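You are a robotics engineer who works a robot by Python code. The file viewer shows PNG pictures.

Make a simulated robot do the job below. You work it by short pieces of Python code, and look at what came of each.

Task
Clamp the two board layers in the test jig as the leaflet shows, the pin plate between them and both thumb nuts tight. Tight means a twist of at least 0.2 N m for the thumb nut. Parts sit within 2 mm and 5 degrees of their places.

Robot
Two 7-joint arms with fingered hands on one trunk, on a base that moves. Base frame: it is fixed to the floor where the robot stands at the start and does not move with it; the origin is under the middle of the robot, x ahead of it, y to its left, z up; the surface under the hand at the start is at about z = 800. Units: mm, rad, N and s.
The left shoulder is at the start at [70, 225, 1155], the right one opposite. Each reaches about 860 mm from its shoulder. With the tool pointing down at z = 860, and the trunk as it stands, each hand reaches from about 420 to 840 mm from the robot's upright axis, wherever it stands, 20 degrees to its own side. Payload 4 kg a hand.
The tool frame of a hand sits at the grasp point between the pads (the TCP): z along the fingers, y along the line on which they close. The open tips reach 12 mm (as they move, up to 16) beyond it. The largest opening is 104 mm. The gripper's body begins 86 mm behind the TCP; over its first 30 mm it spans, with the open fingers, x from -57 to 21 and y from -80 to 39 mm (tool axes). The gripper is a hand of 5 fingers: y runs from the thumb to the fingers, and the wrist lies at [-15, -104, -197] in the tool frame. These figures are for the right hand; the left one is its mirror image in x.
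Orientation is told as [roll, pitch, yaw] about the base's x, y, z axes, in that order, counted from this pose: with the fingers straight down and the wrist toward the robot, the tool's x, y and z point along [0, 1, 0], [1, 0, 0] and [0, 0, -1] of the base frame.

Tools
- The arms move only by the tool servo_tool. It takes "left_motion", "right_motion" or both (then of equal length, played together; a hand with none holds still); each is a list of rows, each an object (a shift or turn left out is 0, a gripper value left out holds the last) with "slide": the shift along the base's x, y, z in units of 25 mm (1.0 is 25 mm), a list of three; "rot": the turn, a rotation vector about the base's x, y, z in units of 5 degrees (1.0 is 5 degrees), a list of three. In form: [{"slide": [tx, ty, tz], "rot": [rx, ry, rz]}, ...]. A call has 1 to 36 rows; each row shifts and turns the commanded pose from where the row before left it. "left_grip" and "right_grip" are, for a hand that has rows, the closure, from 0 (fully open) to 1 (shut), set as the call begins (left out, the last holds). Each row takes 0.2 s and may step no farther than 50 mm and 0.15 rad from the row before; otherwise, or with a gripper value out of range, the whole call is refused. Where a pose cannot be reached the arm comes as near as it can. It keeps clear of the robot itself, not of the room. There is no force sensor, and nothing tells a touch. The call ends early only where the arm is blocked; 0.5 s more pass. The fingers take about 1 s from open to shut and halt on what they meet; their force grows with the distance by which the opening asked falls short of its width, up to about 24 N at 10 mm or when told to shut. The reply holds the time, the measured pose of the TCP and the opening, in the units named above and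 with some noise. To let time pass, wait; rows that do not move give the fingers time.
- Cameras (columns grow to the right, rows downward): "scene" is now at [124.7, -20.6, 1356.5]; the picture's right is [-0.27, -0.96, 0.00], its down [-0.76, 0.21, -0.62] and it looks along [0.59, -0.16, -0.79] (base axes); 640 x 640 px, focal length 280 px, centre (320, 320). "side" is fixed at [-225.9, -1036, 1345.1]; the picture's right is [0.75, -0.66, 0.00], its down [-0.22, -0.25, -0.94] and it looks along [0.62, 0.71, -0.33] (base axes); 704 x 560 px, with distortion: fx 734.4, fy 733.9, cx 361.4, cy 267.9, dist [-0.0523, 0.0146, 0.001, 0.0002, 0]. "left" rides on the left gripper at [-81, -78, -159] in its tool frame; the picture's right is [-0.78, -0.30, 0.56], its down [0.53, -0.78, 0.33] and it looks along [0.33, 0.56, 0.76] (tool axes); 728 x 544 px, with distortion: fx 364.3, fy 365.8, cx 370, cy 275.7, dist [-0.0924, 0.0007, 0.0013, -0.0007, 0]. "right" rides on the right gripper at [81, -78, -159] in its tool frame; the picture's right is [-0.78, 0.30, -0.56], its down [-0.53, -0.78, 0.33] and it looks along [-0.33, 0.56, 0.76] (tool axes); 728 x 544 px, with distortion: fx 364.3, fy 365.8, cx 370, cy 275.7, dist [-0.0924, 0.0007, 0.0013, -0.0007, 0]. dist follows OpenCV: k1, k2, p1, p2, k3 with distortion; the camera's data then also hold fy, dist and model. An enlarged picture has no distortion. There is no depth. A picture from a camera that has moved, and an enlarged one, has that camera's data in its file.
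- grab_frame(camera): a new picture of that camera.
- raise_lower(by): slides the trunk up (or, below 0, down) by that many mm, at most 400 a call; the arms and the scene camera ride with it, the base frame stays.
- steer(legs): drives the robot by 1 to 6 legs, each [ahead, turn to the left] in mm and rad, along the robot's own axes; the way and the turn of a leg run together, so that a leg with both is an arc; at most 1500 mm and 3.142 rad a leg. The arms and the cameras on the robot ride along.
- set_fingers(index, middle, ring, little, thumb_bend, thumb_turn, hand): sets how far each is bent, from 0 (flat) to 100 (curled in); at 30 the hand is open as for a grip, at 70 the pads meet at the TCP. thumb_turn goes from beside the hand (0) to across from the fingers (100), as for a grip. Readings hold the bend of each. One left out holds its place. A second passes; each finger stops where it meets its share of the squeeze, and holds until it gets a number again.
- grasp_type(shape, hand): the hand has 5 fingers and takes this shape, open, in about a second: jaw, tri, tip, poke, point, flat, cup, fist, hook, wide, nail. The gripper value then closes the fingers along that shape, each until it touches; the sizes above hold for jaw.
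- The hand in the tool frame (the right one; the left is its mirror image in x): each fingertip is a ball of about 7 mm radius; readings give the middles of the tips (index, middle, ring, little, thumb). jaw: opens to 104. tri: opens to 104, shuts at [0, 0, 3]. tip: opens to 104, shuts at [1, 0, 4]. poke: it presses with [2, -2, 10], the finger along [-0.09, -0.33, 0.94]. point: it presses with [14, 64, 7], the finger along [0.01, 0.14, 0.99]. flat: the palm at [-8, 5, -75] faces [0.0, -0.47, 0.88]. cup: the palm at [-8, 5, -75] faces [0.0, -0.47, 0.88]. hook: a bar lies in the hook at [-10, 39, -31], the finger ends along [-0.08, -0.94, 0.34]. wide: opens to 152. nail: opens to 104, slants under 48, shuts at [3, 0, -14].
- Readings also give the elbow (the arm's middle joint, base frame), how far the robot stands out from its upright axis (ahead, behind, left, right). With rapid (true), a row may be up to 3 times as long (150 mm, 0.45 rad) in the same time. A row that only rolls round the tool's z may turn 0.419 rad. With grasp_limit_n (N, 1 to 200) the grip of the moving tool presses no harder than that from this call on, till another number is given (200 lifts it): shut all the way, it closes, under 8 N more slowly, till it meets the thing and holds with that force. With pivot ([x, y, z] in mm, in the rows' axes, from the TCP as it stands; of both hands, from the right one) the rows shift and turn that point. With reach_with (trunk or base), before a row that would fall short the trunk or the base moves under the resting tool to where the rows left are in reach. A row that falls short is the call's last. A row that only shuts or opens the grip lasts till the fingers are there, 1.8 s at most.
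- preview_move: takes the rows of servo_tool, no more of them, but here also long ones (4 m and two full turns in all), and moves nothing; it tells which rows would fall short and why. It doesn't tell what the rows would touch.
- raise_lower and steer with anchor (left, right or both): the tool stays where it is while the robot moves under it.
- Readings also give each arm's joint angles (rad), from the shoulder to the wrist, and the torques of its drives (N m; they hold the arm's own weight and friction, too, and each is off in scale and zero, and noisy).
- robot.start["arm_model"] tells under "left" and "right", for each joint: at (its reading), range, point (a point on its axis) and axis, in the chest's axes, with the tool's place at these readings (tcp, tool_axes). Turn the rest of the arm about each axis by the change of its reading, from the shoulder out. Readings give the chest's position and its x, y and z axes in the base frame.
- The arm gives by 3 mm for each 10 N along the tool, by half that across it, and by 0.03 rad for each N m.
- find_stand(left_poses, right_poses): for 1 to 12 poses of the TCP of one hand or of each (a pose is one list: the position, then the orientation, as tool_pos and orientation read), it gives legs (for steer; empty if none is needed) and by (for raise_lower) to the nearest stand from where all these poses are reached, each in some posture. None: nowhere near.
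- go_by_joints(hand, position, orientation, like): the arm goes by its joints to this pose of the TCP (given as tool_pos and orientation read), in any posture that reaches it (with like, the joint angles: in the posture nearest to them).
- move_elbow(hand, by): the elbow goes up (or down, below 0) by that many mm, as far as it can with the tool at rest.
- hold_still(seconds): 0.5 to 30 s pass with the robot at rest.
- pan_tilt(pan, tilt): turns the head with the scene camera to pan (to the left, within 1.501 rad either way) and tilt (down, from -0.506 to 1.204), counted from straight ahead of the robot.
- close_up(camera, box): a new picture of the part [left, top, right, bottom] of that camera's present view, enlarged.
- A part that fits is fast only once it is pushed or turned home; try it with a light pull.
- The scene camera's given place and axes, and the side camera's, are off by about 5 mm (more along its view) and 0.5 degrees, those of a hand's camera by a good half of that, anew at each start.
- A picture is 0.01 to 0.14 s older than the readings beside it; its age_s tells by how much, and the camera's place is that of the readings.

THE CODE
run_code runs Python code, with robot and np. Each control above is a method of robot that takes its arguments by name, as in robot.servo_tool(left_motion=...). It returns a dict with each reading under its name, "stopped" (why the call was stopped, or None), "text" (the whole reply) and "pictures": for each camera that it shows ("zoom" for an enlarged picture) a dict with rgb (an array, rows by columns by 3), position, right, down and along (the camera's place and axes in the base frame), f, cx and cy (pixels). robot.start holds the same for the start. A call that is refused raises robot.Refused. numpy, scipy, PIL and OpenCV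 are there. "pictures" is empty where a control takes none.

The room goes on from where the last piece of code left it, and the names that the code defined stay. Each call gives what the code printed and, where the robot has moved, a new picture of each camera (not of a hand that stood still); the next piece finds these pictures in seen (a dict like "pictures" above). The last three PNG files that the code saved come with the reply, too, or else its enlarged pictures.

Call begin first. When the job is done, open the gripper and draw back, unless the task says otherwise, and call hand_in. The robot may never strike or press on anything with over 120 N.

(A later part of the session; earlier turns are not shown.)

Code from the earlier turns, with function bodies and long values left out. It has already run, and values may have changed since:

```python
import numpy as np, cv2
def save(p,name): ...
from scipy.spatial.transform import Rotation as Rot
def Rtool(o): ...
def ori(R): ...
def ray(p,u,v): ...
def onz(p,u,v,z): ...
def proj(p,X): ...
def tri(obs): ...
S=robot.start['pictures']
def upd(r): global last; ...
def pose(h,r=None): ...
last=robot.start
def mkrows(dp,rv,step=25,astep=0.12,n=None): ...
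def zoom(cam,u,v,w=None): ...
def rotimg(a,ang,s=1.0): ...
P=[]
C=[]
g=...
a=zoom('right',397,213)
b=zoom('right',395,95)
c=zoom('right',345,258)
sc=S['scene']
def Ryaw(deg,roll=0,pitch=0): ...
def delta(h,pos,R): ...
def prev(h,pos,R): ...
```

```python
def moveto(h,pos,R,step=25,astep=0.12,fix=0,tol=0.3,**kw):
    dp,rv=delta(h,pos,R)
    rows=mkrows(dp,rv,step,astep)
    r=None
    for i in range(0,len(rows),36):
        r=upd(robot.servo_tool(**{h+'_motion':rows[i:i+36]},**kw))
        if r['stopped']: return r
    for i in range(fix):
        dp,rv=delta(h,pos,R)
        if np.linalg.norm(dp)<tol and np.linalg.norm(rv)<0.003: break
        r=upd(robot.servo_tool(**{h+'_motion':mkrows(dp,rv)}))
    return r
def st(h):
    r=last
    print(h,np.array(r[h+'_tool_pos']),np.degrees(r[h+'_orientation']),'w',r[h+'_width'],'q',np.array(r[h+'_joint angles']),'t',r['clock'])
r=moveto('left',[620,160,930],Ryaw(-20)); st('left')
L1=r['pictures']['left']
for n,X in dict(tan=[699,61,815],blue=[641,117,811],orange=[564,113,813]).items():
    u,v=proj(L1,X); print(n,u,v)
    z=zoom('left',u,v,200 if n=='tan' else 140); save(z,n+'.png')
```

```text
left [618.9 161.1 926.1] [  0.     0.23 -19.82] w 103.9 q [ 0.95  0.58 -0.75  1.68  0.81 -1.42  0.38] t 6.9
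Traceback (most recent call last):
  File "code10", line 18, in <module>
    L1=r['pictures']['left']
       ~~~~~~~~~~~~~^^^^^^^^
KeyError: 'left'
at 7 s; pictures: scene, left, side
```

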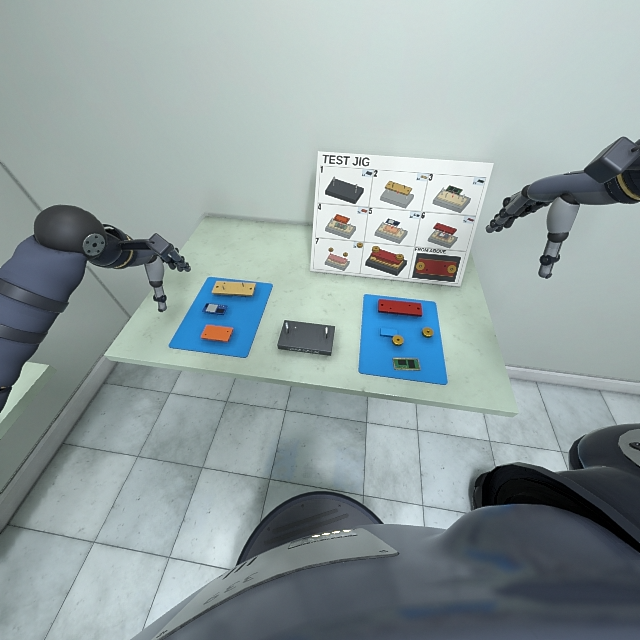

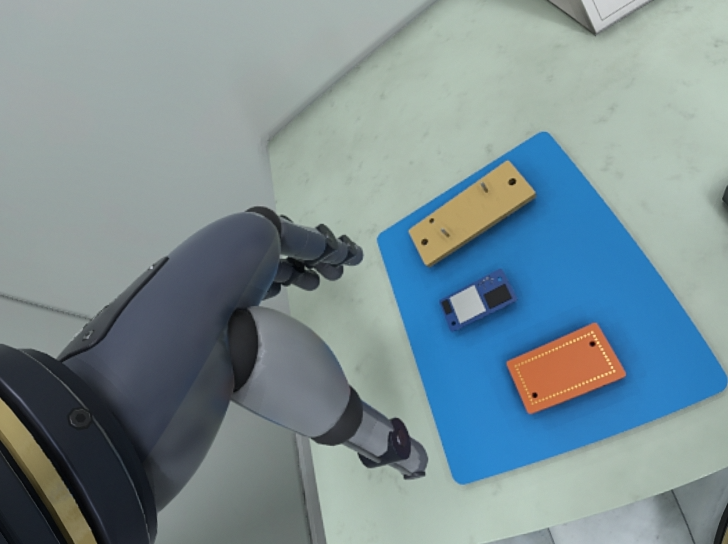

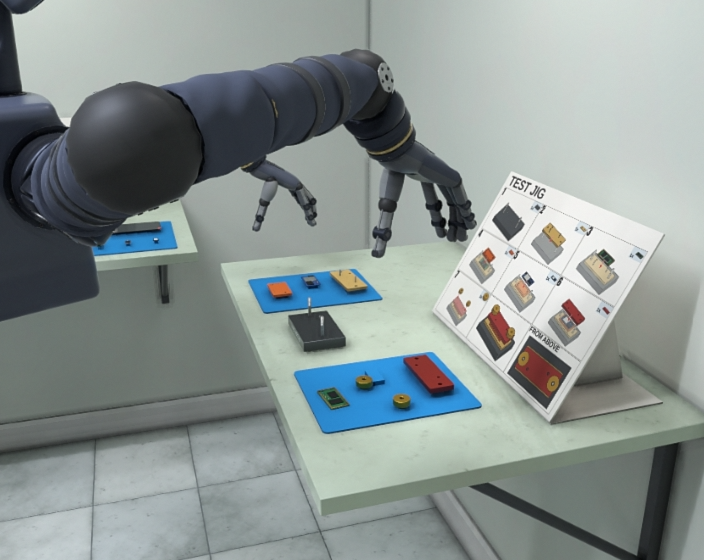

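```python
upd(robot.hold_still(seconds=0.5)); st('left')
def grab(cam): return robot.grab_frame(camera=cam)['pictures'][cam]
L1=grab('left')
Z={}
for n,(u,v,w) in dict(tan=(472,212,170),blue=(478,300,121),orange=(566,367,150)).items():
    Z[n]=zoom('left',u,v,w); save(Z[n],n+'.png')
    print({a:b for a,b in Z[n].items() if a!='rgb'})
```

```text
left [618.8 160.6 926. ] [  0.11   0.   -20.23] w 103.9 q [ 0.95  0.58 -0.75  1.68  0.81 -1.41  0.38] t 7.4
{'position': array([ 518.9,  109.7, 1086.3]), 'right': array([-0.55, -0.63, -0.56]), 'down': array([-0.54,  0.77, -0.33]), 'along': array([ 0.64,  0.12, -0.76]), 'f': 1490.1, 'cx': -69.8, 'cy': 541.9, 'age_s': 0.048}
{'position': array([ 518.9,  109.7, 1086.3]), 'right': array([-0.55, -0.63, -0.56]), 'down': array([-0.54,  0.77, -0.33]), 'along': array([ 0.64,  0.12, -0.76]), 'f': 2118.1, 'cx': -276.9, 'cy': 127.6, 'age_s': 0.048}
{'position': array([ 518.9,  109.7, 1086.3]), 'right': array([-0.55, -0.63, -0.56]), 'down': array([-0.54,  0.77, -0.33]), 'along': array([ 0.64,  0.12, -0.76]), 'f': 1547.2, 'cx': -520.0, 'cy': -140.8, 'age_s': 0.048}
at 7 s; pictures: scene, side, tan.png, blue.png, orange.png
```

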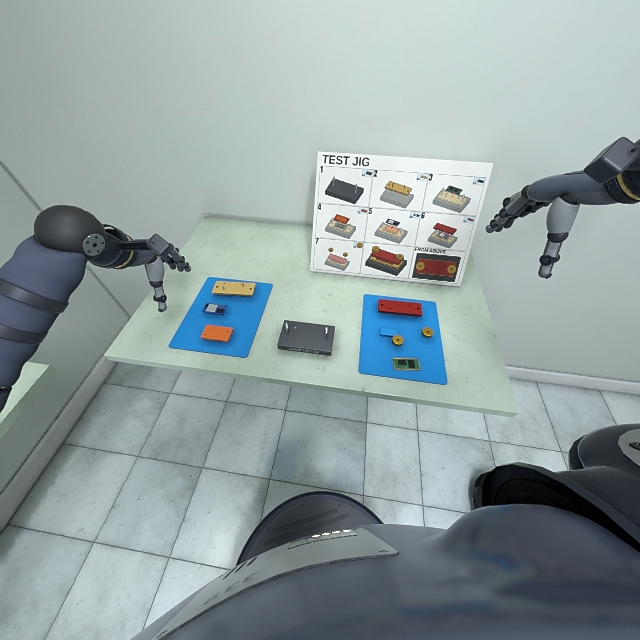

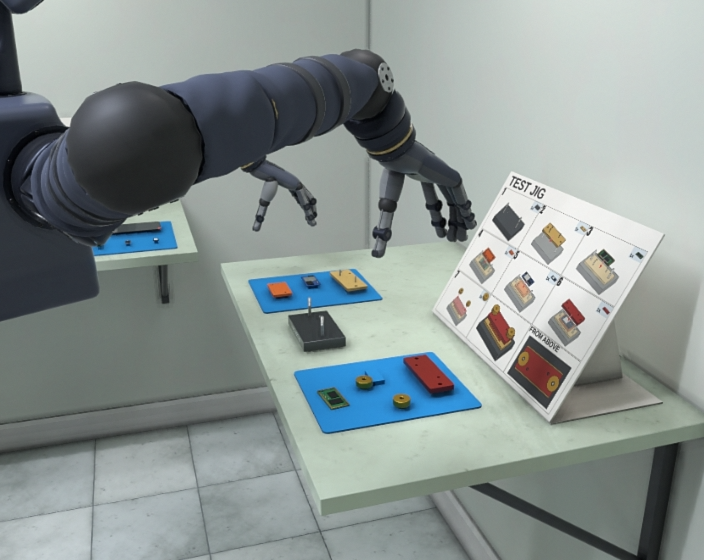

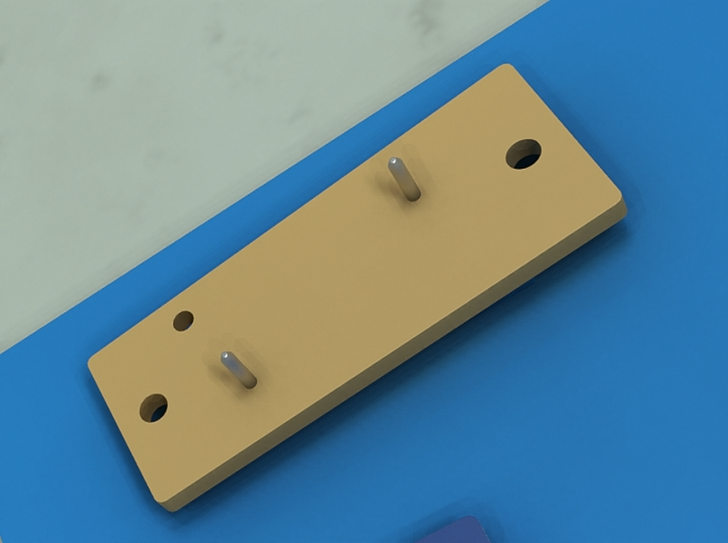

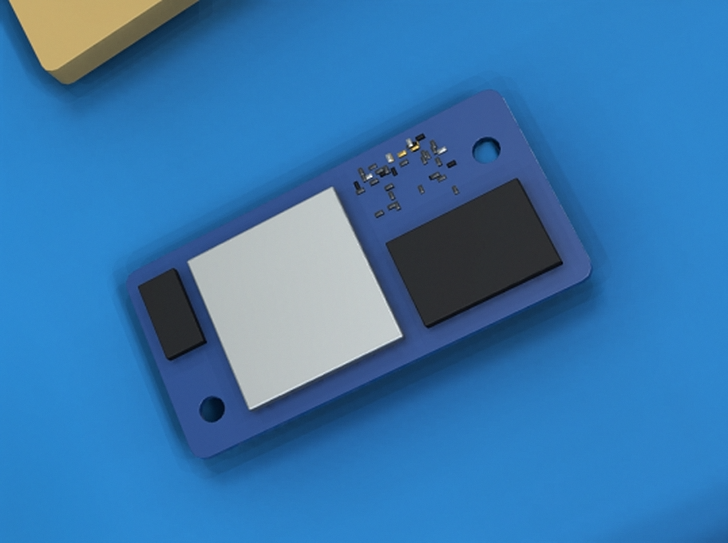

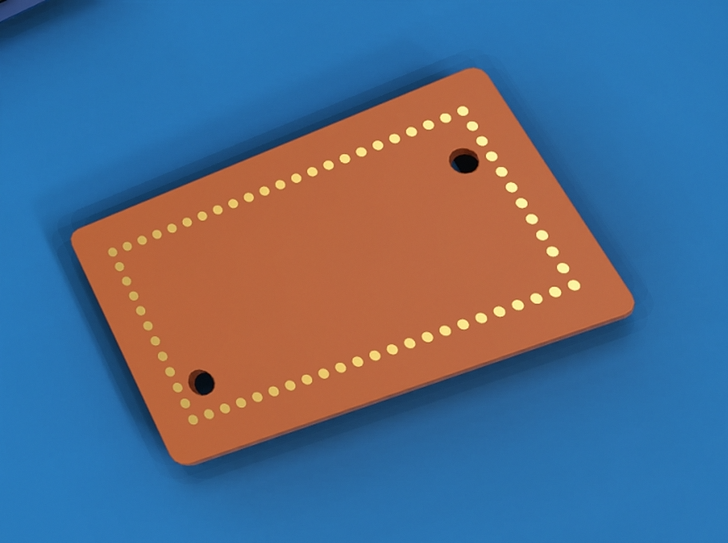

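```python
from scipy.optimize import least_squares
from scipy import ndimage as ndi
def rect(p,X,half,s=20,ex=(0,-1,0),ey=(-1,0,0),halfy=None):
    # image right = ex, image down = ey
    halfy=halfy or half
    nx=int(2*half*s)+1; ny=int(2*halfy*s)+1
    gx=(np.arange(nx)-(nx-1)/2)/s; gy=(np.arange(ny)-(ny-1)/2)/s
    ex=np.array(ex,float);ey=np.array(ey,float)
    P=np.array(X,float)+gx[None,:,None]*ex+gy[:,None,None]*ey
    Q=P-np.array(p['position'])
    if p.get('dist') is not None:
        uv=proj(p,P.reshape(-1,3)).reshape(ny,nx,2);u=uv[...,0];v=uv[...,1]
    else:
        w=Q@np.array(p['along']);u=p['cx']+p['f']*(Q@np.array(p['right']))/w;v=p['cy']+p.get('fy',p['f'])*(Q@np.array(p['down']))/w
    img=cv2.remap(p['rgb'],(u+PXO).astype(np.float32),(v+PXO).astype(np.float32),cv2.INTER_CUBIC)
    return img,(lambda i,j:np.array(X,float)+(i-(nx-1)/2)/s*ex+(j-(ny-1)/2)/s*ey)
PXO=-0.5   # assume pixel centres at +0.5
def fithole(p,X,rad,search=4,dbg=None,ex=(0,-1,0),ey=(-1,0,0)):
    s=16
    img,back=rect(p,X,rad+search+2,s,ex,ey)
    f=cv2.GaussianBlur(img.astype(np.float32),(0,0),1.2)
    n=f.shape[0];c=(n-1)/2
    ang=np.linspace(0,2*np.pi,48,endpoint=False);ca,sa=np.cos(ang),np.sin(ang)
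    # coarse search
    g=np.arange(-search*s,search*s+1,3)+c
    GX,GY=np.meshgrid(g,g)
    def samp(x,y): return cv2.remap(f,x.astype(np.float32),y.astype(np.float32),cv2.INTER_LINEAR)
    D=[]
    for k in range(0,48,2):
        o=samp(GX+(rad+.45)*s*ca[k],GY+(rad+.45)*s*sa[k]); i=samp(GX+(rad-.45)*s*ca[k],GY+(rad-.45)*s*sa[k])
        D.append(np.linalg.norm(o-i,axis=2))
    D=np.sort(np.array(D),0)[:16].mean(0)
    j,i=np.unravel_index(D.argmax(),D.shape);cx,cy=GX[j,i],GY[j,i];score=D.max()
    r=rad*s
    for it in range(2):
        rr=r+np.arange(-.7*s,.7*s,.5)
        prof=samp(cx+rr[None]*ca[:,None],cy+rr[None]*sa[:,None])
        gr=np.linalg.norm(np.gradient(prof,axis=1),axis=2)
        k=gr.argmax(1)
        # outermost strong edge
        for a in range(48):
            pk=[m for m in range(1,len(rr)-1) if gr[a,m]>=gr[a,m-1] and gr[a,m]>=gr[a,m+1] and gr[a,m]>0.45*gr[a].max()]
            if pk:k[a]=pk[-1]
        px=cx+rr[k]*ca;py=cy+rr[k]*sa
        res=least_squares(lambda q:np.hypot(px-q[0],py-q[1])-q[2],[cx,cy,r],loss='cauchy',f_scale=0.8)
        cx,cy,r=res.x
    rms=np.median(np.abs(res.fun))/s
    if dbg is not None:
        im=img.copy();cv2.circle(im,(int(round(cx*8)),int(round(cy*8))),int(round(r*8)),(0,255,0),1,cv2.LINE_AA,3);dbg.append(cv2.resize(im,(160,160)))
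    Xn=back(cx,cy)
    return Xn,r/s,rms,score
def sheet(ims,name,cols=6):
    ims=list(ims)
    while len(ims)%cols: ims.append(np.zeros_like(ims[0]))
    save(np.vstack([np.hstack(ims[i:i+cols]) for i in range(0,len(ims),cols)]),name)
F={'tL':(onz(Z['tan'],153,408,815),3.3),'tR':(onz(Z['tan'],523,154,815),3.3),'tK':(onz(Z['tan'],183,321,815),2.3),
   'oL':(onz(Z['orange'],202,382,813),1.8),'oR':(onz(Z['orange'],464,161,813),1.8),
   'bL':(onz(Z['blue'],211,409,810),1.7),'bR':(onz(Z['blue'],486,150,810),1.7)}
dbg=[]
for n,(X,rad) in F.items():
    print(n,X,fithole(Z[{'t':'tan','o':'orange','b':'blue'}[n[0]]],X,rad,dbg=dbg))
sheet(dbg,'dbg.png')
```

```text
tL [720.35  96.08 815.  ] (array([720.24,  96.03, 815.  ]), np.float64(3.4664711572737685), np.float64(0.01905307087518282), np.float32(149.10506))
tR [689.02  10.52 815.  ] (array([688.91,  10.51, 815.  ]), np.float64(3.4657686955878275), np.float64(0.014810735814044573), np.float32(168.00359))
tK [729.38  76.56 815.  ] (array([729.32,  76.55, 815.  ]), np.float64(2.518388851762563), np.float64(0.019593352149532395), np.float32(156.00021))
oL [566.87 131.47 813.  ] (array([566.9, 131.6, 813. ]), np.float64(1.887321057035441), np.float64(0.02780406558940962), np.float32(159.45294))
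oR [561.56  80.58 813.  ] (array([561.57,  80.57, 813.  ]), np.float64(1.8822393877282073), np.float64(0.014567163083309631), np.float32(170.89453))
bL [648.97 133.42 810.  ] (array([648.82, 133.36, 810.  ]), np.float64(1.853421211077339), np.float64(0.018134236318030128), np.float32(99.408745))
bR [643.45  82.41 810.  ] (array([643.36,  82.45, 810.  ]), np.float64(1.8882381252623641), np.float64(0.02026164342516157), np.float32(60.48646))
at 7 s; pictures: dbg.png
```

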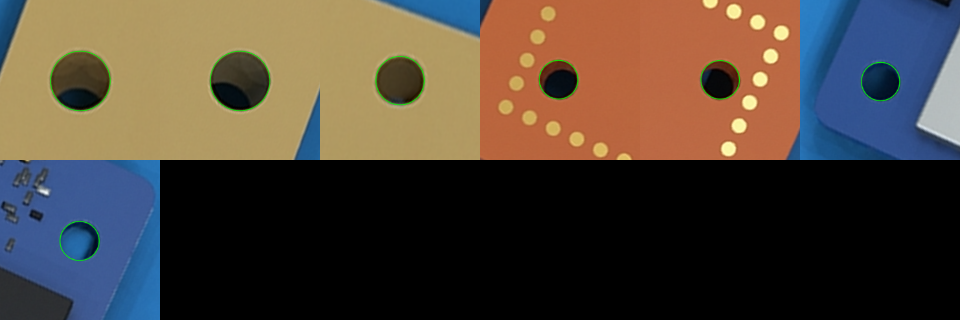

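```python
F={'tL':[np.array([720.24,96.03,815.]),3.47],'tR':[np.array([688.91,10.51,815.]),3.47],'tK':[np.array([729.32,76.55,815.]),2.5],
   'oL':[np.array([566.9,131.6,813.]),1.88],'oR':[np.array([561.57,80.57,813.]),1.88],
   'bL':[np.array([648.82,133.36,810.]),1.87],'bR':[np.array([643.36,82.45,810.]),1.87]}
OBS=[]
def strip(p): return {k:v for k,v in p.items() if k!='rgb'}
VID=[0]
def observe(cam,names,dbg=None,search=6,corr=lambda p,c:p):
    g=corr(grab(cam),cam); H,W=g['rgb'].shape[:2]; VID[0]+=1
    out=[]
    for n in names:
        X,rad=F[n]
        if (X-g['position'])@g['along']<50: continue
        u,v=proj(g,X)
        if not(25<u<W-25 and 25<v<H-25): continue
        z0=zoom(cam,u,v); z=corr(z0,cam)
        Xn,r,rms,sc=fithole(z,X,rad,search=search,dbg=dbg)
        ok=abs(r-rad)<0.25 and rms<0.08 and sc>25
        out.append((n,round(float(r),2),round(float(rms),3),int(sc),bool(ok)))
        if ok: OBS.append(dict(cam=cam,n=n,p=strip(z0),uv=proj(z,Xn),vid=VID[0]))
    print(cam,out)
dbg=[]
LN=list(F)
observe('left',LN,dbg)
for pos,R in [([680,170,930],Ryaw(15)),([690,140,915],Ryaw(-20,0,0)),([660,130,930],Ryaw(-55)),([600,140,930],Ryaw(-30,0,-20)),([640,150,930],Ryaw(-20,-20,0)),([640,160,930],Ryaw(-20,15,10))]:
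    t=prev('left',pos,R)
    if not t.startswith('every'): print(t); continue
    moveto('left',pos,R); upd(robot.hold_still(seconds=0.7)); st('left')
    observe('left',LN,dbg)
sheet([cv2.resize(d,(100,100)) for d in dbg],'dbg.png',10)
```

```text
left [('tL', 3.47, 0.017, 154, True), ('tR', 3.46, 0.017, 170, True), ('tK', 2.53, 0.018, 158, True), ('oL', 1.89, 0.014, 154, True), ('oR', 1.89, 0.016, 157, True), ('bL', 1.85, 0.016, 95, True), ('bR', 1.88, 0.017, 56, True)]
left [680.6 169.  932. ] [ 0.06  0.29 15.24] w 103.9 q [ 1.06  0.38 -0.8   1.42  0.44 -1.59  0.86] t 9.8
left [('tL', 3.48, 0.013, 151, True), ('tR', 3.48, 0.016, 187, True), ('tK', 2.53, 0.017, 168, True), ('bL', 1.89, 0.015, 54, True), ('bR', 1.91, 0.014, 58, True)]
left [690.6 140.4 916.6] [  0.    -0.23 -20.17] w 103.9 q [ 1.05  0.41 -0.78  1.33  0.78 -1.3   0.24] t 12.0
left [('tL', 3.48, 0.014, 142, True), ('tR', 3.48, 0.013, 174, True), ('tK', 2.54, 0.017, 161, True), ('oL', 1.91, 0.016, 149, True), ('oR', 1.91, 0.019, 189, True), ('bL', 1.88, 0.024, 80, True), ('bR', 1.91, 0.016, 63, True)]
left [659.1 131.  931.6] [ -0.06  -0.11 -54.66] w 103.9 q [ 1.09  0.44 -0.75  1.26  1.21 -1.35 -0.42] t 14.3
left [('tL', 3.48, 0.017, 138, True), ('tR', 3.47, 0.016, 174, True), ('tK', 2.52, 0.028, 161, True), ('oL', 1.9, 0.023, 228, True), ('oR', 1.9, 0.017, 171, True), ('bL', 1.86, 0.016, 124, True), ('bR', 1.91, 0.022, 55, True)]
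left [600.3 139.3 929.1] [ -0.06 -19.88 -30.25] w 103.9 q [ 0.67  0.67 -0.6   1.91  0.76 -1.05  0.25] t 16.5
left [('tL', 3.49, 0.017, 146, True), ('tR', 3.48, 0.017, 183, True), ('tK', 2.52, 0.019, 166, True), ('oL', 1.91, 0.013, 143, True), ('oR', 1.9, 0.013, 135, True), ('bL', 1.85, 0.013, 85, True), ('bR', 1.86, 0.025, 57, True)]
left [640.2 150.1 930.8] [-19.82  -0.23 -20.  ] w 103.9 q [ 0.91  0.53 -0.58  1.47  1.07 -1.32  0.27] t 18.6
left [('tL', 3.46, 0.015, 154, True), ('tR', 3.44, 0.018, 182, True), ('tK', 2.52, 0.016, 159, True), ('oL', 1.89, 0.021, 208, True), ('oR', 1.89, 0.023, 167, True), ('bL', 1.85, 0.012, 136, True), ('bR', 1.9, 0.02, 66, True)]
left [639.  160.  928.6] [ 15.07   9.97 -19.88] w 103.9 q [ 1.12  0.44 -0.92  1.49  0.69 -1.6   0.28] t 20.8
left [('tL', 3.48, 0.016, 148, True), ('tR', 3.47, 0.015, 165, True), ('tK', 2.54, 0.018, 161, True), ('oL', 1.9, 0.011, 155, True), ('oR', 1.88, 0.016, 199, True), ('bL', 1.87, 0.017, 82, True), ('bR', 1.89, 0.018, 46, True)]
at 21 s; pictures: scene, left, side, dbg.png
```

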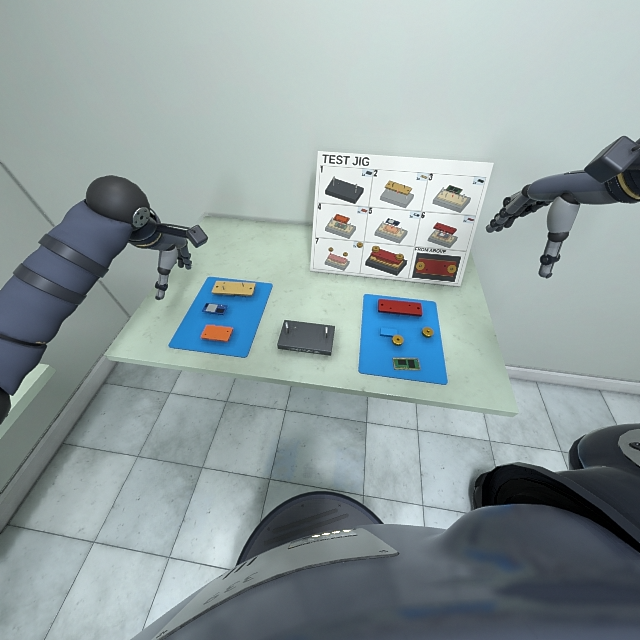

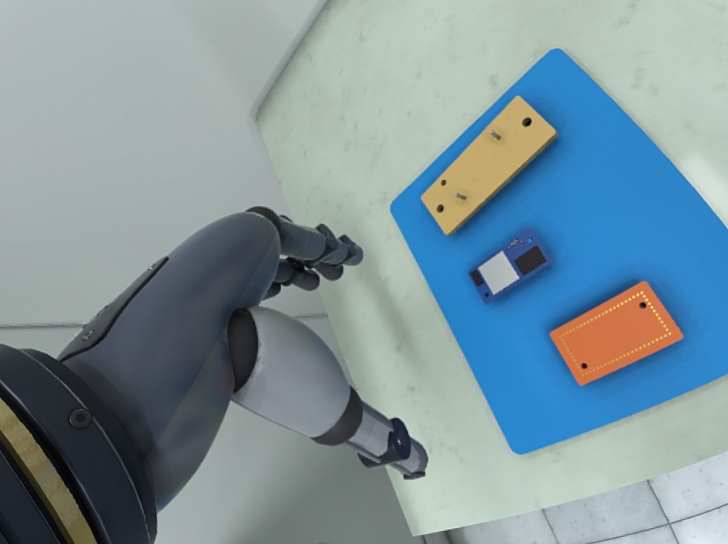

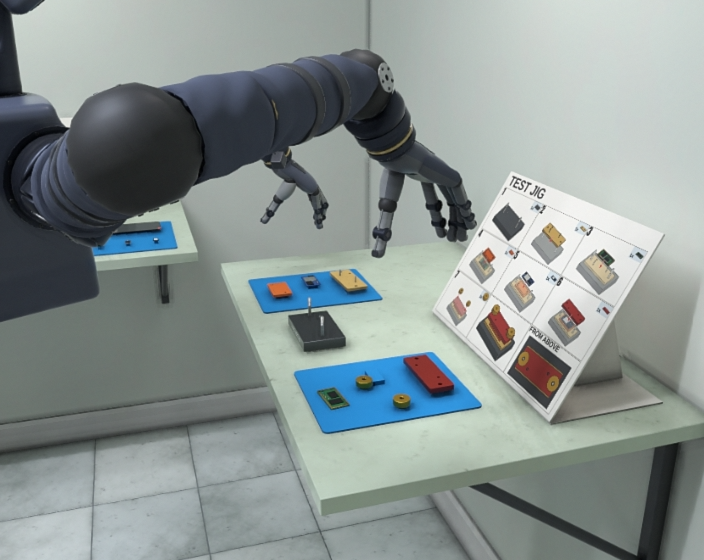

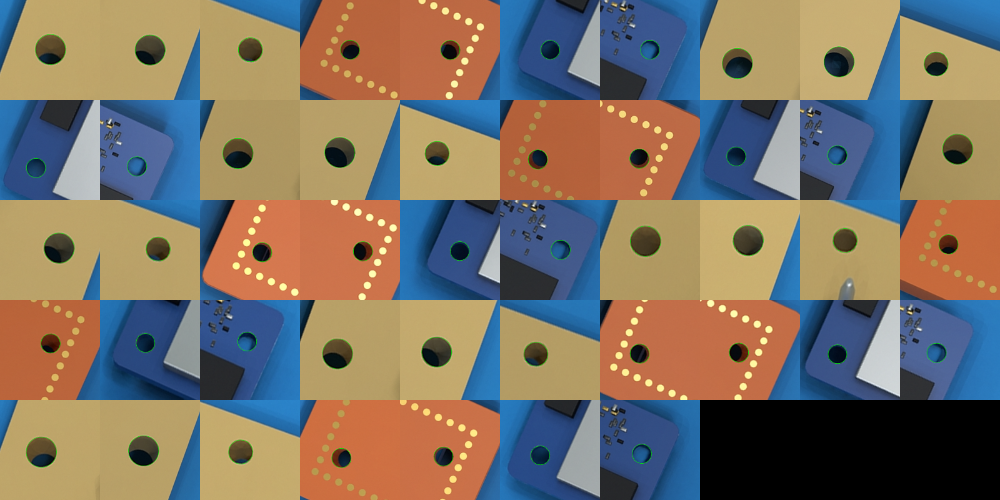

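```python
CAL={c:np.zeros(6) for c in('left','right','scene','side')}
def corr(p,cam,c=None):
    c=CAL[cam] if c is None else c
    A=np.stack([p['right'],p['down'],p['along']],1)
    U,_,Vt=np.linalg.svd(A);A=U@Vt
    q=dict(p); q['position']=np.array(p['position'])+A@c[:3]
    B=A@Rot.from_rotvec(c[3:6]).as_matrix()
    q['right'],q['down'],q['along']=B.T
    return q
def pj(p,X):
    Q=X-p['position'];w=Q@p['along']
    return np.array([p['cx']+p['f']*(Q@p['right'])/w,p['cy']+p.get('fy',p['f'])*(Q@p['down'])/w]),w
def bundle(obs,cams,verbose=True):
    names=sorted({o['n'] for o in obs}); 
    x0=np.r_[np.concatenate([CAL[c] for c in cams]),np.concatenate([F[n][0] for n in names])]
    def res(x,full=False):
        c={k:x[6*i:6*i+6] for i,k in enumerate(cams)};P={n:x[6*len(cams)+3*i:][:3] for i,n in enumerate(names)}
        r=[]
        for o in obs:
            q=corr(o['p'],o['cam'],c.get(o['cam']));uv,w=pj(q,P[o['n']])
            r.append((uv-o['uv'])*w/q['f'])
        if full: return c,P,np.array(r)
        pr=[np.r_[c[k][:3]/4,c[k][3:]/0.007]*0.15 for k in cams]
        return np.r_[np.ravel(r),np.concatenate(pr)]
    s=least_squares(res,x0,loss='soft_l1',f_scale=0.5,x_scale='jac')
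    c,P,r=res(s.x,True)
    if verbose:
        for k in cams: print(k,c[k][:3],np.degrees(c[k][3:]))
        for n in names: print(n,P[n])
        for v in sorted({o['vid'] for o in obs}):
            m=[i for i,o in enumerate(obs) if o['vid']==v]
            print('view',v,obs[m[0]]['cam'],len(m),'mean',r[m].mean(0),'std',r[m].std(0))
    return c,P
c,P=bundle(OBS,['left'])
print(np.linalg.norm(P['tL']-P['tR']),np.linalg.norm(P['oL']-P['oR']),np.linalg.norm(P['bL']-P['bR']))
```

```text
left [5.13 0.6  0.43] [-0.24 -0.11 -0.29]
bL [643.33 132.33 810.93]
bR [638.56  82.06 810.91]
oL [562.16 129.75 815.96]
oR [557.49  79.69 815.83]
tK [723.83  77.07 815.12]
tL [714.57  96.21 815.32]
tR [684.5   11.41 815.42]
view 1 left 7 mean [-0.66  0.96] std [0.27 0.17]
view 2 left 5 mean [-1.04  0.5 ] std [0.12 0.06]
view 3 left 7 mean [ 0.4  -0.41] std [0.04 0.2 ]
view 4 left 7 mean [-0.18  0.54] std [0.11 0.03]
view 5 left 7 mean [0.05 0.1 ] std [0.18 0.07]
view 6 left 7 mean [ 0.57 -0.76] std [0.14 0.08]
view 7 left 7 mean [ 0.15 -1.  ] std [0.14 0.2 ]
89.97400691231775 50.28326082397055 50.50213897989799
at 21 s; pictures: none, as the robot has not moved
```

```python
moveto('left',[620,160,950],Ryaw(-20)); st('left')
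print(prev('right',[450,-390,940],Ryaw(-20)))
print(prev('right',[440,-380,940],Ryaw(0)))
```

```text
left [619.6 161.6 949.7] [ -0.06   0.34 -19.88] w 103.9 q [ 0.99  0.58 -0.74  1.68  0.84 -1.46  0.38] t 21.9
every row is in reach
right fingertips at the last pose, as now bent (base frame): [[506.0, -405.0, 936.0], [502.0, -421.0, 935.0], [496.0, -437.0, 939.0], [489.0, -450.0, 958.0], [394.0, -370.0, 937.0]]
every row is in reach
right fingertips at the last pose, as now bent (base frame): [[498.0, -375.0, 936.0], [499.0, -392.0, 935.0], [499.0, -409.0, 939.0], [497.0, -424.0, 958.0], [381.0, -381.0, 937.0]]
at 22 s; pictures: scene, left, side
```

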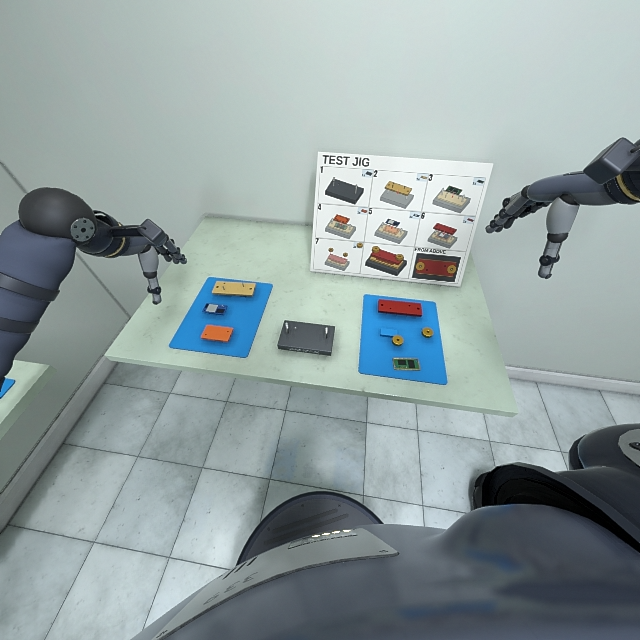

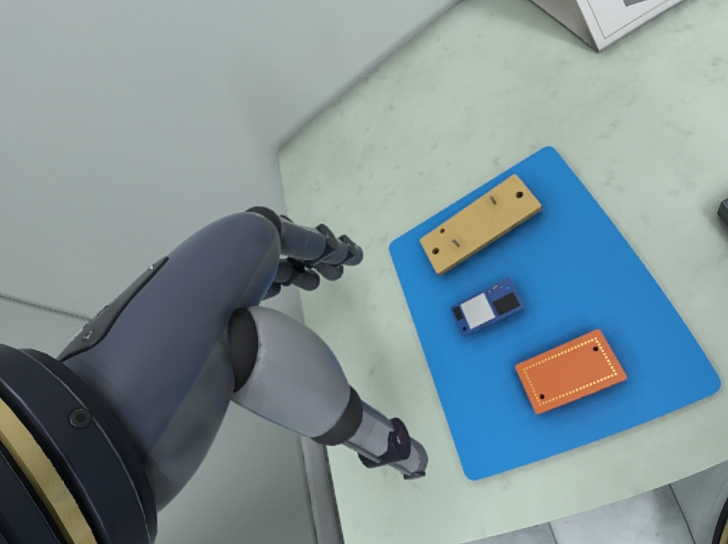

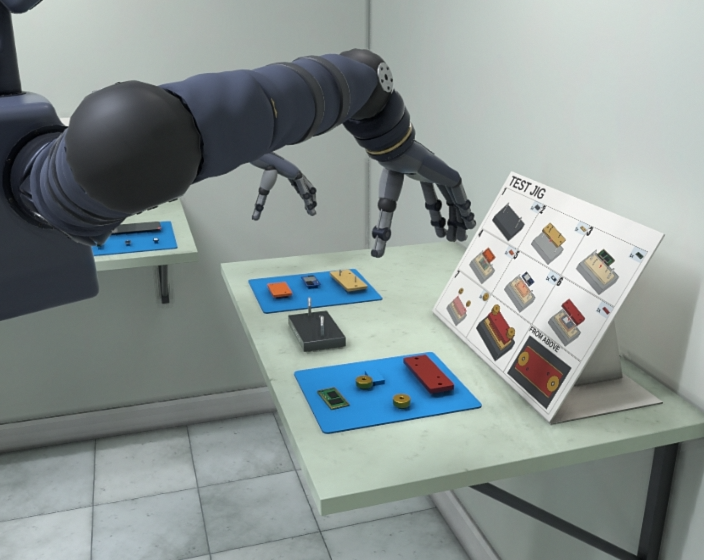

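```python
moveto('right',[450,-390,940],Ryaw(-20)); upd(robot.hold_still(seconds=0.7)); st('right')
R1=grab('right')
for n,(X,w) in dict(green=([370,-287,804],140),red=([520,-341,817],190),nuts=([430,-331,819],190)).items():
    u,v=proj(R1,X); Z[n]=zoom('right',u,v,w); save(Z[n],n+'.png')
```

```text
right [ 450.1 -388.9  939.9] [ -0.06   0.   -20.  ] w 103.5 q [ 0.51  1.51 -0.55  2.25  0.93 -1.27  1.15] t 24.3
at 24 s; pictures: scene, right, side, green.png, red.png, nuts.png
```

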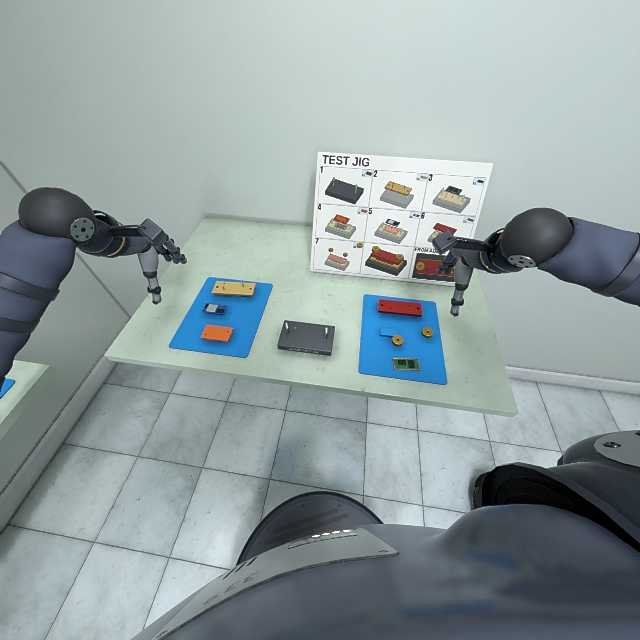

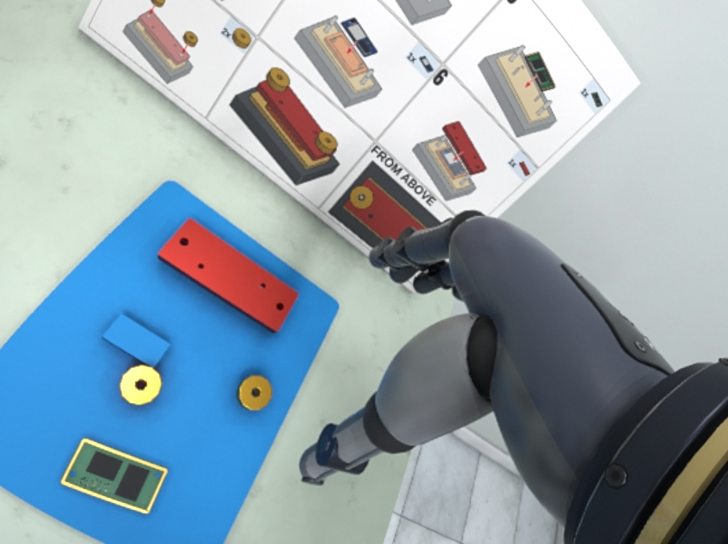

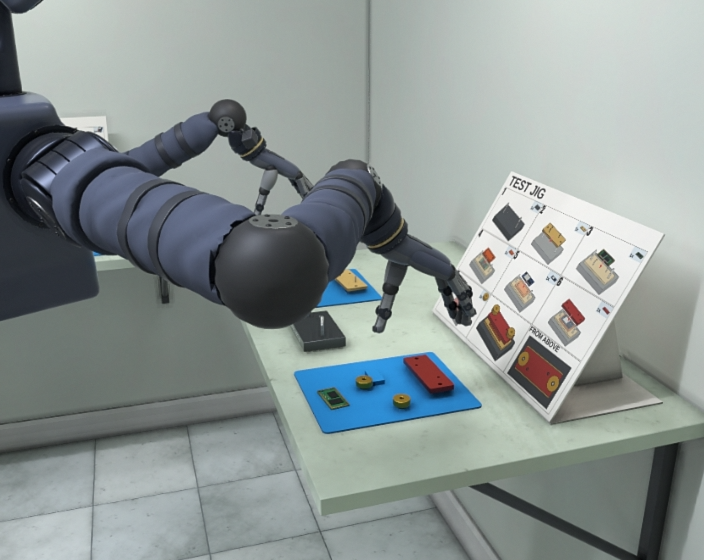

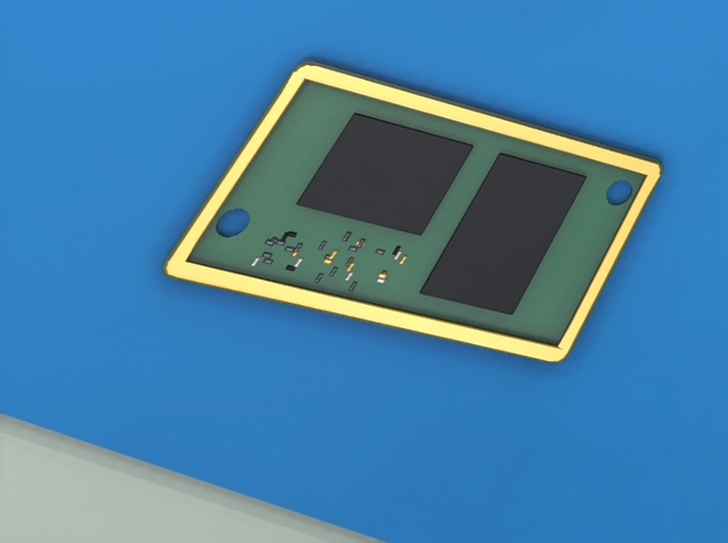

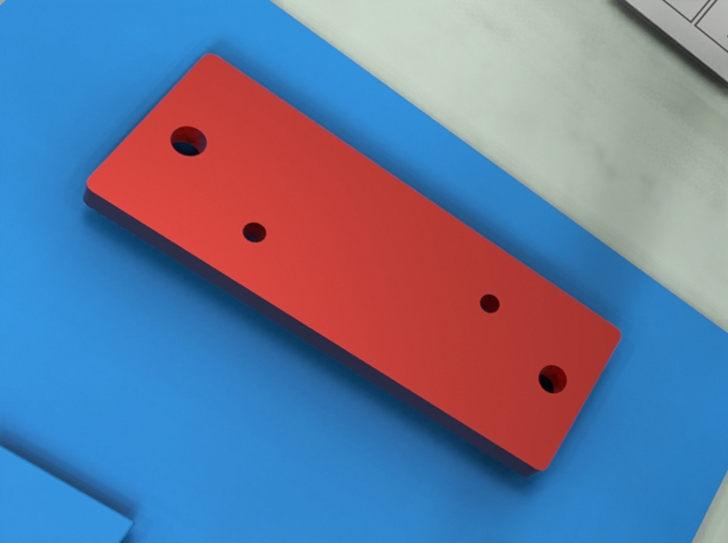

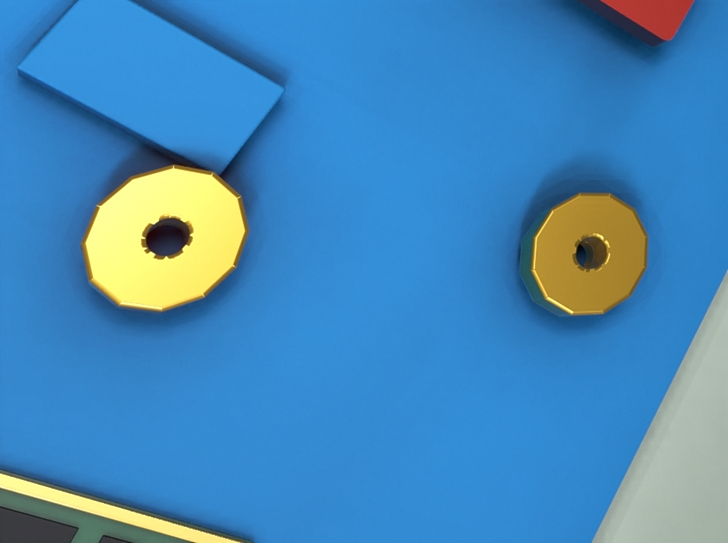

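```python
for n,(k,u,v,z,rad) in dict(rL=('red',188,141,818,3.5),rR=('red',553,379,818,3.5),r1=('red',254,232,818,2.3),r2=('red',490,303,818,2.3),gL=('green',233,223,804,1.9),gR=('green',619,193,804,1.9)).items():
    X,r,rms,sc=fithole(Z[k],onz(Z[k],u,v,z),rad); print(n,X,r,rms,sc); F[n]=[X,r]
for n in LN: F[n][0]=P[n]
CAL['left']=c['left']
RN=['rL','rR','r1','r2','gL','gR']
dbg=[]
observe('right',RN,dbg)
for pos,R in [([440,-370,930],Ryaw(15)),([440,-340,930],Ryaw(45)),([470,-370,930],Ryaw(-55)),([440,-370,930],Ryaw(-10,0,-18)),([440,-360,930],Ryaw(-15,18,0)),([430,-360,930],Ryaw(-10,-15,12))]:
    t=prev('right',pos,R)
    if not t.startswith('every'): print(t); continue
    moveto('right',pos,R); upd(robot.hold_still(seconds=0.7)); st('right')
    observe('right',RN,dbg)
sheet([cv2.resize(d,(100,100)) for d in dbg],'dbg.png',10)
```

```text
rL [ 538.69 -299.44  818.  ] 3.3672925870823693 0.022624687964161616 128.63503
rR [ 503.47 -382.92  818.  ] 3.35475809371261 0.01485269411437029 99.5278
r1 [ 522.07 -315.43  818.  ] 2.2286912802618635 0.015656672023852902 165.71065
r2 [ 518.16 -366.19  818.  ] 2.2329353572780466 0.017157540791914228 136.64642
gL [ 369.98 -262.85  804.  ] 2.333699431344946 0.10952997138748843 68.853165
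gR [ 375.55 -315.94  804.  ] 2.2387342780662376 0.11756849007303871 68.13208
right [('rL', 3.38, 0.01, 126, True), ('rR', 3.38, 0.019, 89, True), ('r1', 2.26, 0.014, 140, True), ('r2', 2.25, 0.014, 116, True), ('gL', 2.5, 0.223, 69, False), ('gR', 2.57, 0.152, 71, False)]
right [ 440.4 -372.6  929.7] [ 0.23 -0.11 14.73] w 103.5 q [ 0.45  1.69 -0.62  2.17  1.32 -0.76  0.41] t 26.5
right [('rL', 3.38, 0.015, 111, True), ('rR', 3.38, 0.014, 90, True), ('r1', 2.25, 0.015, 128, True), ('r2', 2.24, 0.013, 124, True), ('gL', 2.66, 0.206, 76, False), ('gR', 2.36, 0.14, 75, False)]
right [ 440.3 -339.   930.5] [-0.34  0.17 45.32] w 103.5 q [ 0.48  1.54 -0.55  2.06  1.72 -0.91 -0.37] t 28.5
right [('rL', 3.36, 0.016, 108, True), ('rR', 3.36, 0.029, 74, True), ('r1', 2.23, 0.017, 124, True), ('r2', 2.24, 0.015, 125, True), ('gL', 2.34, 0.247, 69, False), ('gR', 2.33, 0.135, 75, False)]
right [ 469.9 -371.4  928.6] [ -0.17  -0.52 -55.23] w 103.5 q [ 0.71  1.07 -0.66  2.17  0.63 -1.97  1.6 ] t 32.6
right [('rL', 3.38, 0.015, 175, True), ('rR', 3.38, 0.014, 78, True), ('r1', 2.26, 0.015, 169, True), ('r2', 2.26, 0.011, 115, True)]
right [ 439.  -370.2  930.2] [  0.11 -17.82 -10.08] w 103.5 q [ 0.36  1.75 -0.75  2.44  0.32 -0.88  1.57] t 35.5
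right [('rL', 3.37, 0.017, 104, True), ('rR', 3.36, 0.016, 86, True), ('r1', 2.24, 0.015, 112, True), ('r2', 2.22, 0.008, 112, True), ('gL', 2.69, 0.194, 63, False), ('gR', 2.46, 0.275, 65, False)]
right [ 441.4 -359.   931.8] [ 18.22   0.17 -14.84] w 103.5 q [ 0.3   1.8  -0.59  2.25  1.06 -0.62  1.27] t 37.5
right [('rL', 3.39, 0.014, 114, True), ('rR', 3.38, 0.016, 86, True), ('r1', 2.26, 0.016, 136, True), ('r2', 2.26, 0.02, 129, True), ('gL', 2.69, 0.19, 71, False), ('gR', 2.34, 0.133, 71, False)]
right [ 429.7 -360.1  929.5] [-15.18  12.09  -9.97] w 103.5 q [ 0.62  1.17 -0.53  2.23  0.88 -1.79  0.78] t 39.9
right [('rL', 3.38, 0.008, 104, True), ('rR', 3.37, 0.015, 72, True), ('r1', 2.25, 0.014, 118, True), ('r2', 2.25, 0.016, 94, True), ('gL', 2.71, 0.24, 69, False), ('gR', 2.53, 0.131, 53, False)]
at 40 s; pictures: scene, right, side, dbg.png
```

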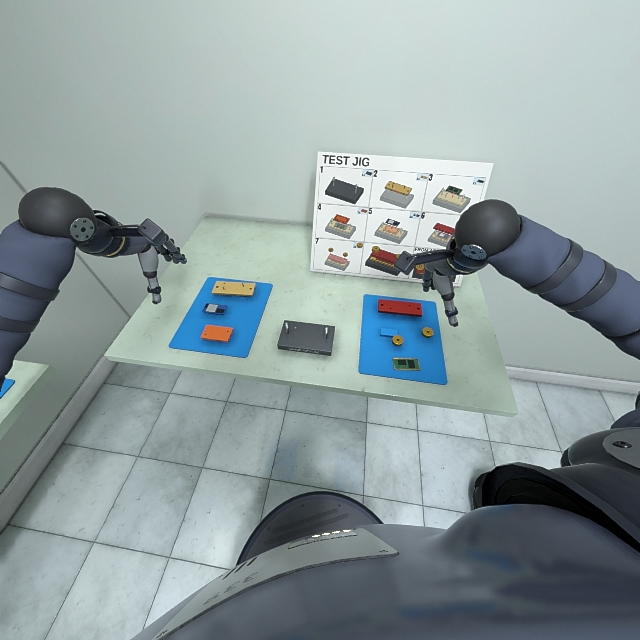

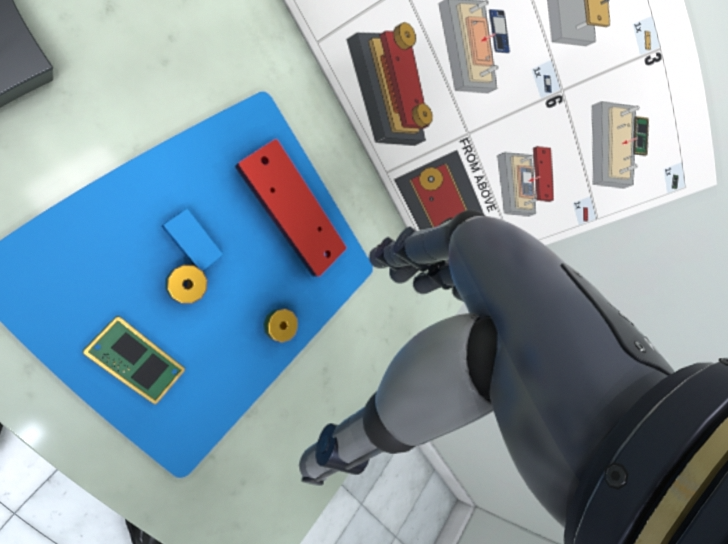

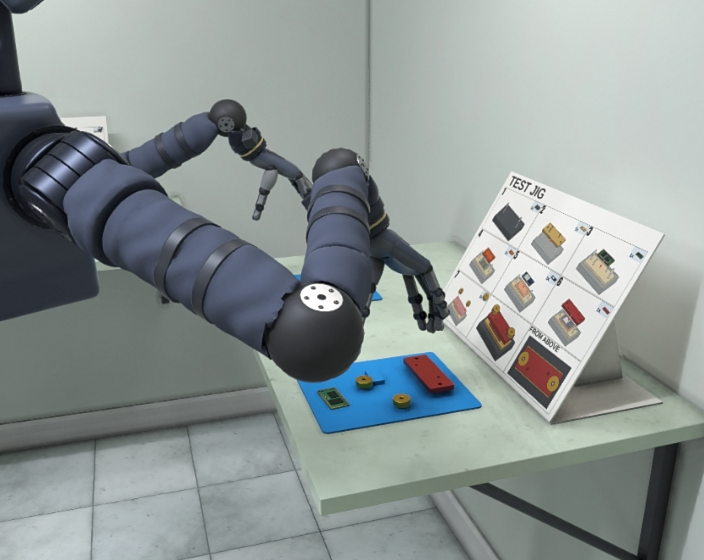

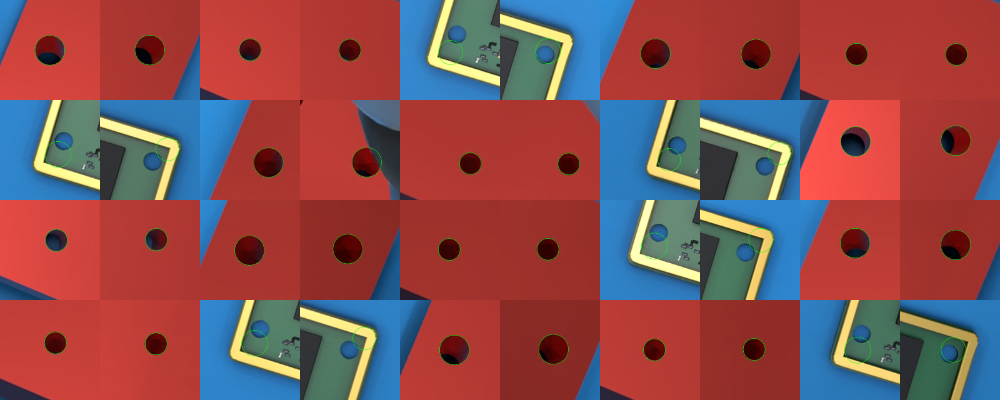

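```python
_fithole=fithole
def fithole(p,X,rad,search=4,dbg=None,feat=None,**k):
    if feat is not None:
        p=dict(p); g=np.clip(feat(p['rgb'].astype(np.float32)),0,255).astype(np.uint8); p['rgb']=np.dstack([g,g,g])
    return _fithole(p,X,rad,search,dbg,**k)
bluef=lambda a:np.clip((a[...,2]-a[...,1])/(a[...,2]+a[...,1]+10),-0.03,0.15)*1000+40
FEAT={'gL':bluef,'gR':bluef}
for n,(k,u,v,z,rad) in dict(gL=('green',233,223,804,1.9),gR=('green',619,193,804,1.9)).items():
    X,r,rms,sc=fithole(Z[k],onz(Z[k],u,v,z),rad,feat=bluef); print(n,X,r,rms,sc); F[n]=[X,r]
def observe(cam,names,dbg=None,search=6,rmax=0.08):
    g=corr(grab(cam),cam); H,W=g['rgb'].shape[:2]; VID[0]+=1
    out=[]
    for n in names:
        X,rad=F[n]
        if (X-g['position'])@g['along']<50: continue
        u,v=proj(g,X)
        if not(25<u<W-25 and 25<v<H-25): continue
        z0=zoom(cam,u,v); z=corr(z0,cam)
        Xn,r,rms,sc=fithole(z,X,rad,search=search,dbg=dbg,feat=FEAT.get(n))
        ok=abs(r-rad)<0.3 and rms<rmax and sc>20
        out.append((n,round(float(r),2),round(float(rms),3),int(sc),bool(ok)))
        if ok: OBS.append(dict(cam=cam,n=n,p=strip(z0),uv=proj(z,Xn),vid=VID[0]))
    print(cam,out)
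dbg=[]
observe('right',['gL','gR'],dbg)
for o in OBS[-2:]: o['vid']-=1
observe('scene',LN+RN,dbg,search=9,rmax=0.15)
moveto('right',[440,-230,940],Ryaw(-10)); st('right')
moveto('left',[540,40,940],Ryaw(-30)); upd(robot.hold_still(seconds=0.7)); st('left')
observe('right',LN+RN,dbg); observe('left',LN+RN,dbg)
sheet([cv2.resize(d,(100,100)) for d in dbg],'dbg.png',10)
for cam in('left','right'):
    u,v=proj(corr(grab(cam),cam),[497,-91,830]); Z['jig'+cam]=zoom(cam,u,v,220); save(Z['jig'+cam],'jig'+cam+'.png')
```

```text
gL [ 373.22 -264.28  804.  ] 1.8236436671182323 0.01367990160063004 312.0448
gR [ 374.63 -314.91  804.  ] 1.8234400067276282 0.006762297613736368 312.5306
right [('gL', 1.81, 0.01, 311, True), ('gR', 1.79, 0.014, 312, True)]
scene [('tL', 3.44, 0.057, 180, True), ('tR', 3.4, 0.05, 198, True), ('tK', 2.52, 0.042, 189, True), ('oL', 1.86, 0.029, 160, True), ('oR', 1.82, 0.03, 154, True), ('bL', 1.83, 0.038, 85, True), ('bR', 1.93, 0.073, 30, True), ('rL', 3.31, 0.031, 107, True), ('rR', 3.33, 0.029, 98, True), ('r1', 2.23, 0.036, 112, True), ('r2', 2.21, 0.034, 100, True), ('gL', 1.74, 0.037, 308, True), ('gR', 1.74, 0.034, 297, True)]
right [ 438.2 -231.2  939.4] [  0.17  -0.17 -10.14] w 103.5 q [ 0.65  0.9  -0.59  2.42  0.67 -1.84  1.11] t 41.5
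left [540.8  39.9 940.7] [ -0.11  -0.11 -30.37] w 103.9 q [ 0.95  0.42 -0.85  1.9   0.75 -1.55  0.52] t 44.0
right [('tR', 3.44, 0.018, 168, True), ('rL', 3.36, 0.02, 101, True), ('rR', 4.34, 0.109, 3, False), ('r1', 2.23, 0.02, 132, True), ('r2', 2.37, 0.255, 6, False), ('gL', 1.75, 0.017, 312, True), ('gR', 1.73, 0.036, 310, True)]
left [('tL', 3.77, 0.058, 6, False), ('tR', 3.4, 0.019, 166, True), ('tK', 2.5, 0.021, 181, True), ('oL', 2.55, 0.176, 17, False), ('oR', 1.84, 0.015, 108, True), ('bL', 2.78, 0.114, 2, False), ('bR', 1.82, 0.018, 44, True), ('rL', 3.34, 0.016, 92, True)]
at 44 s; pictures: scene, right, left, side, dbg.png, jigleft.png, jigright.png
```

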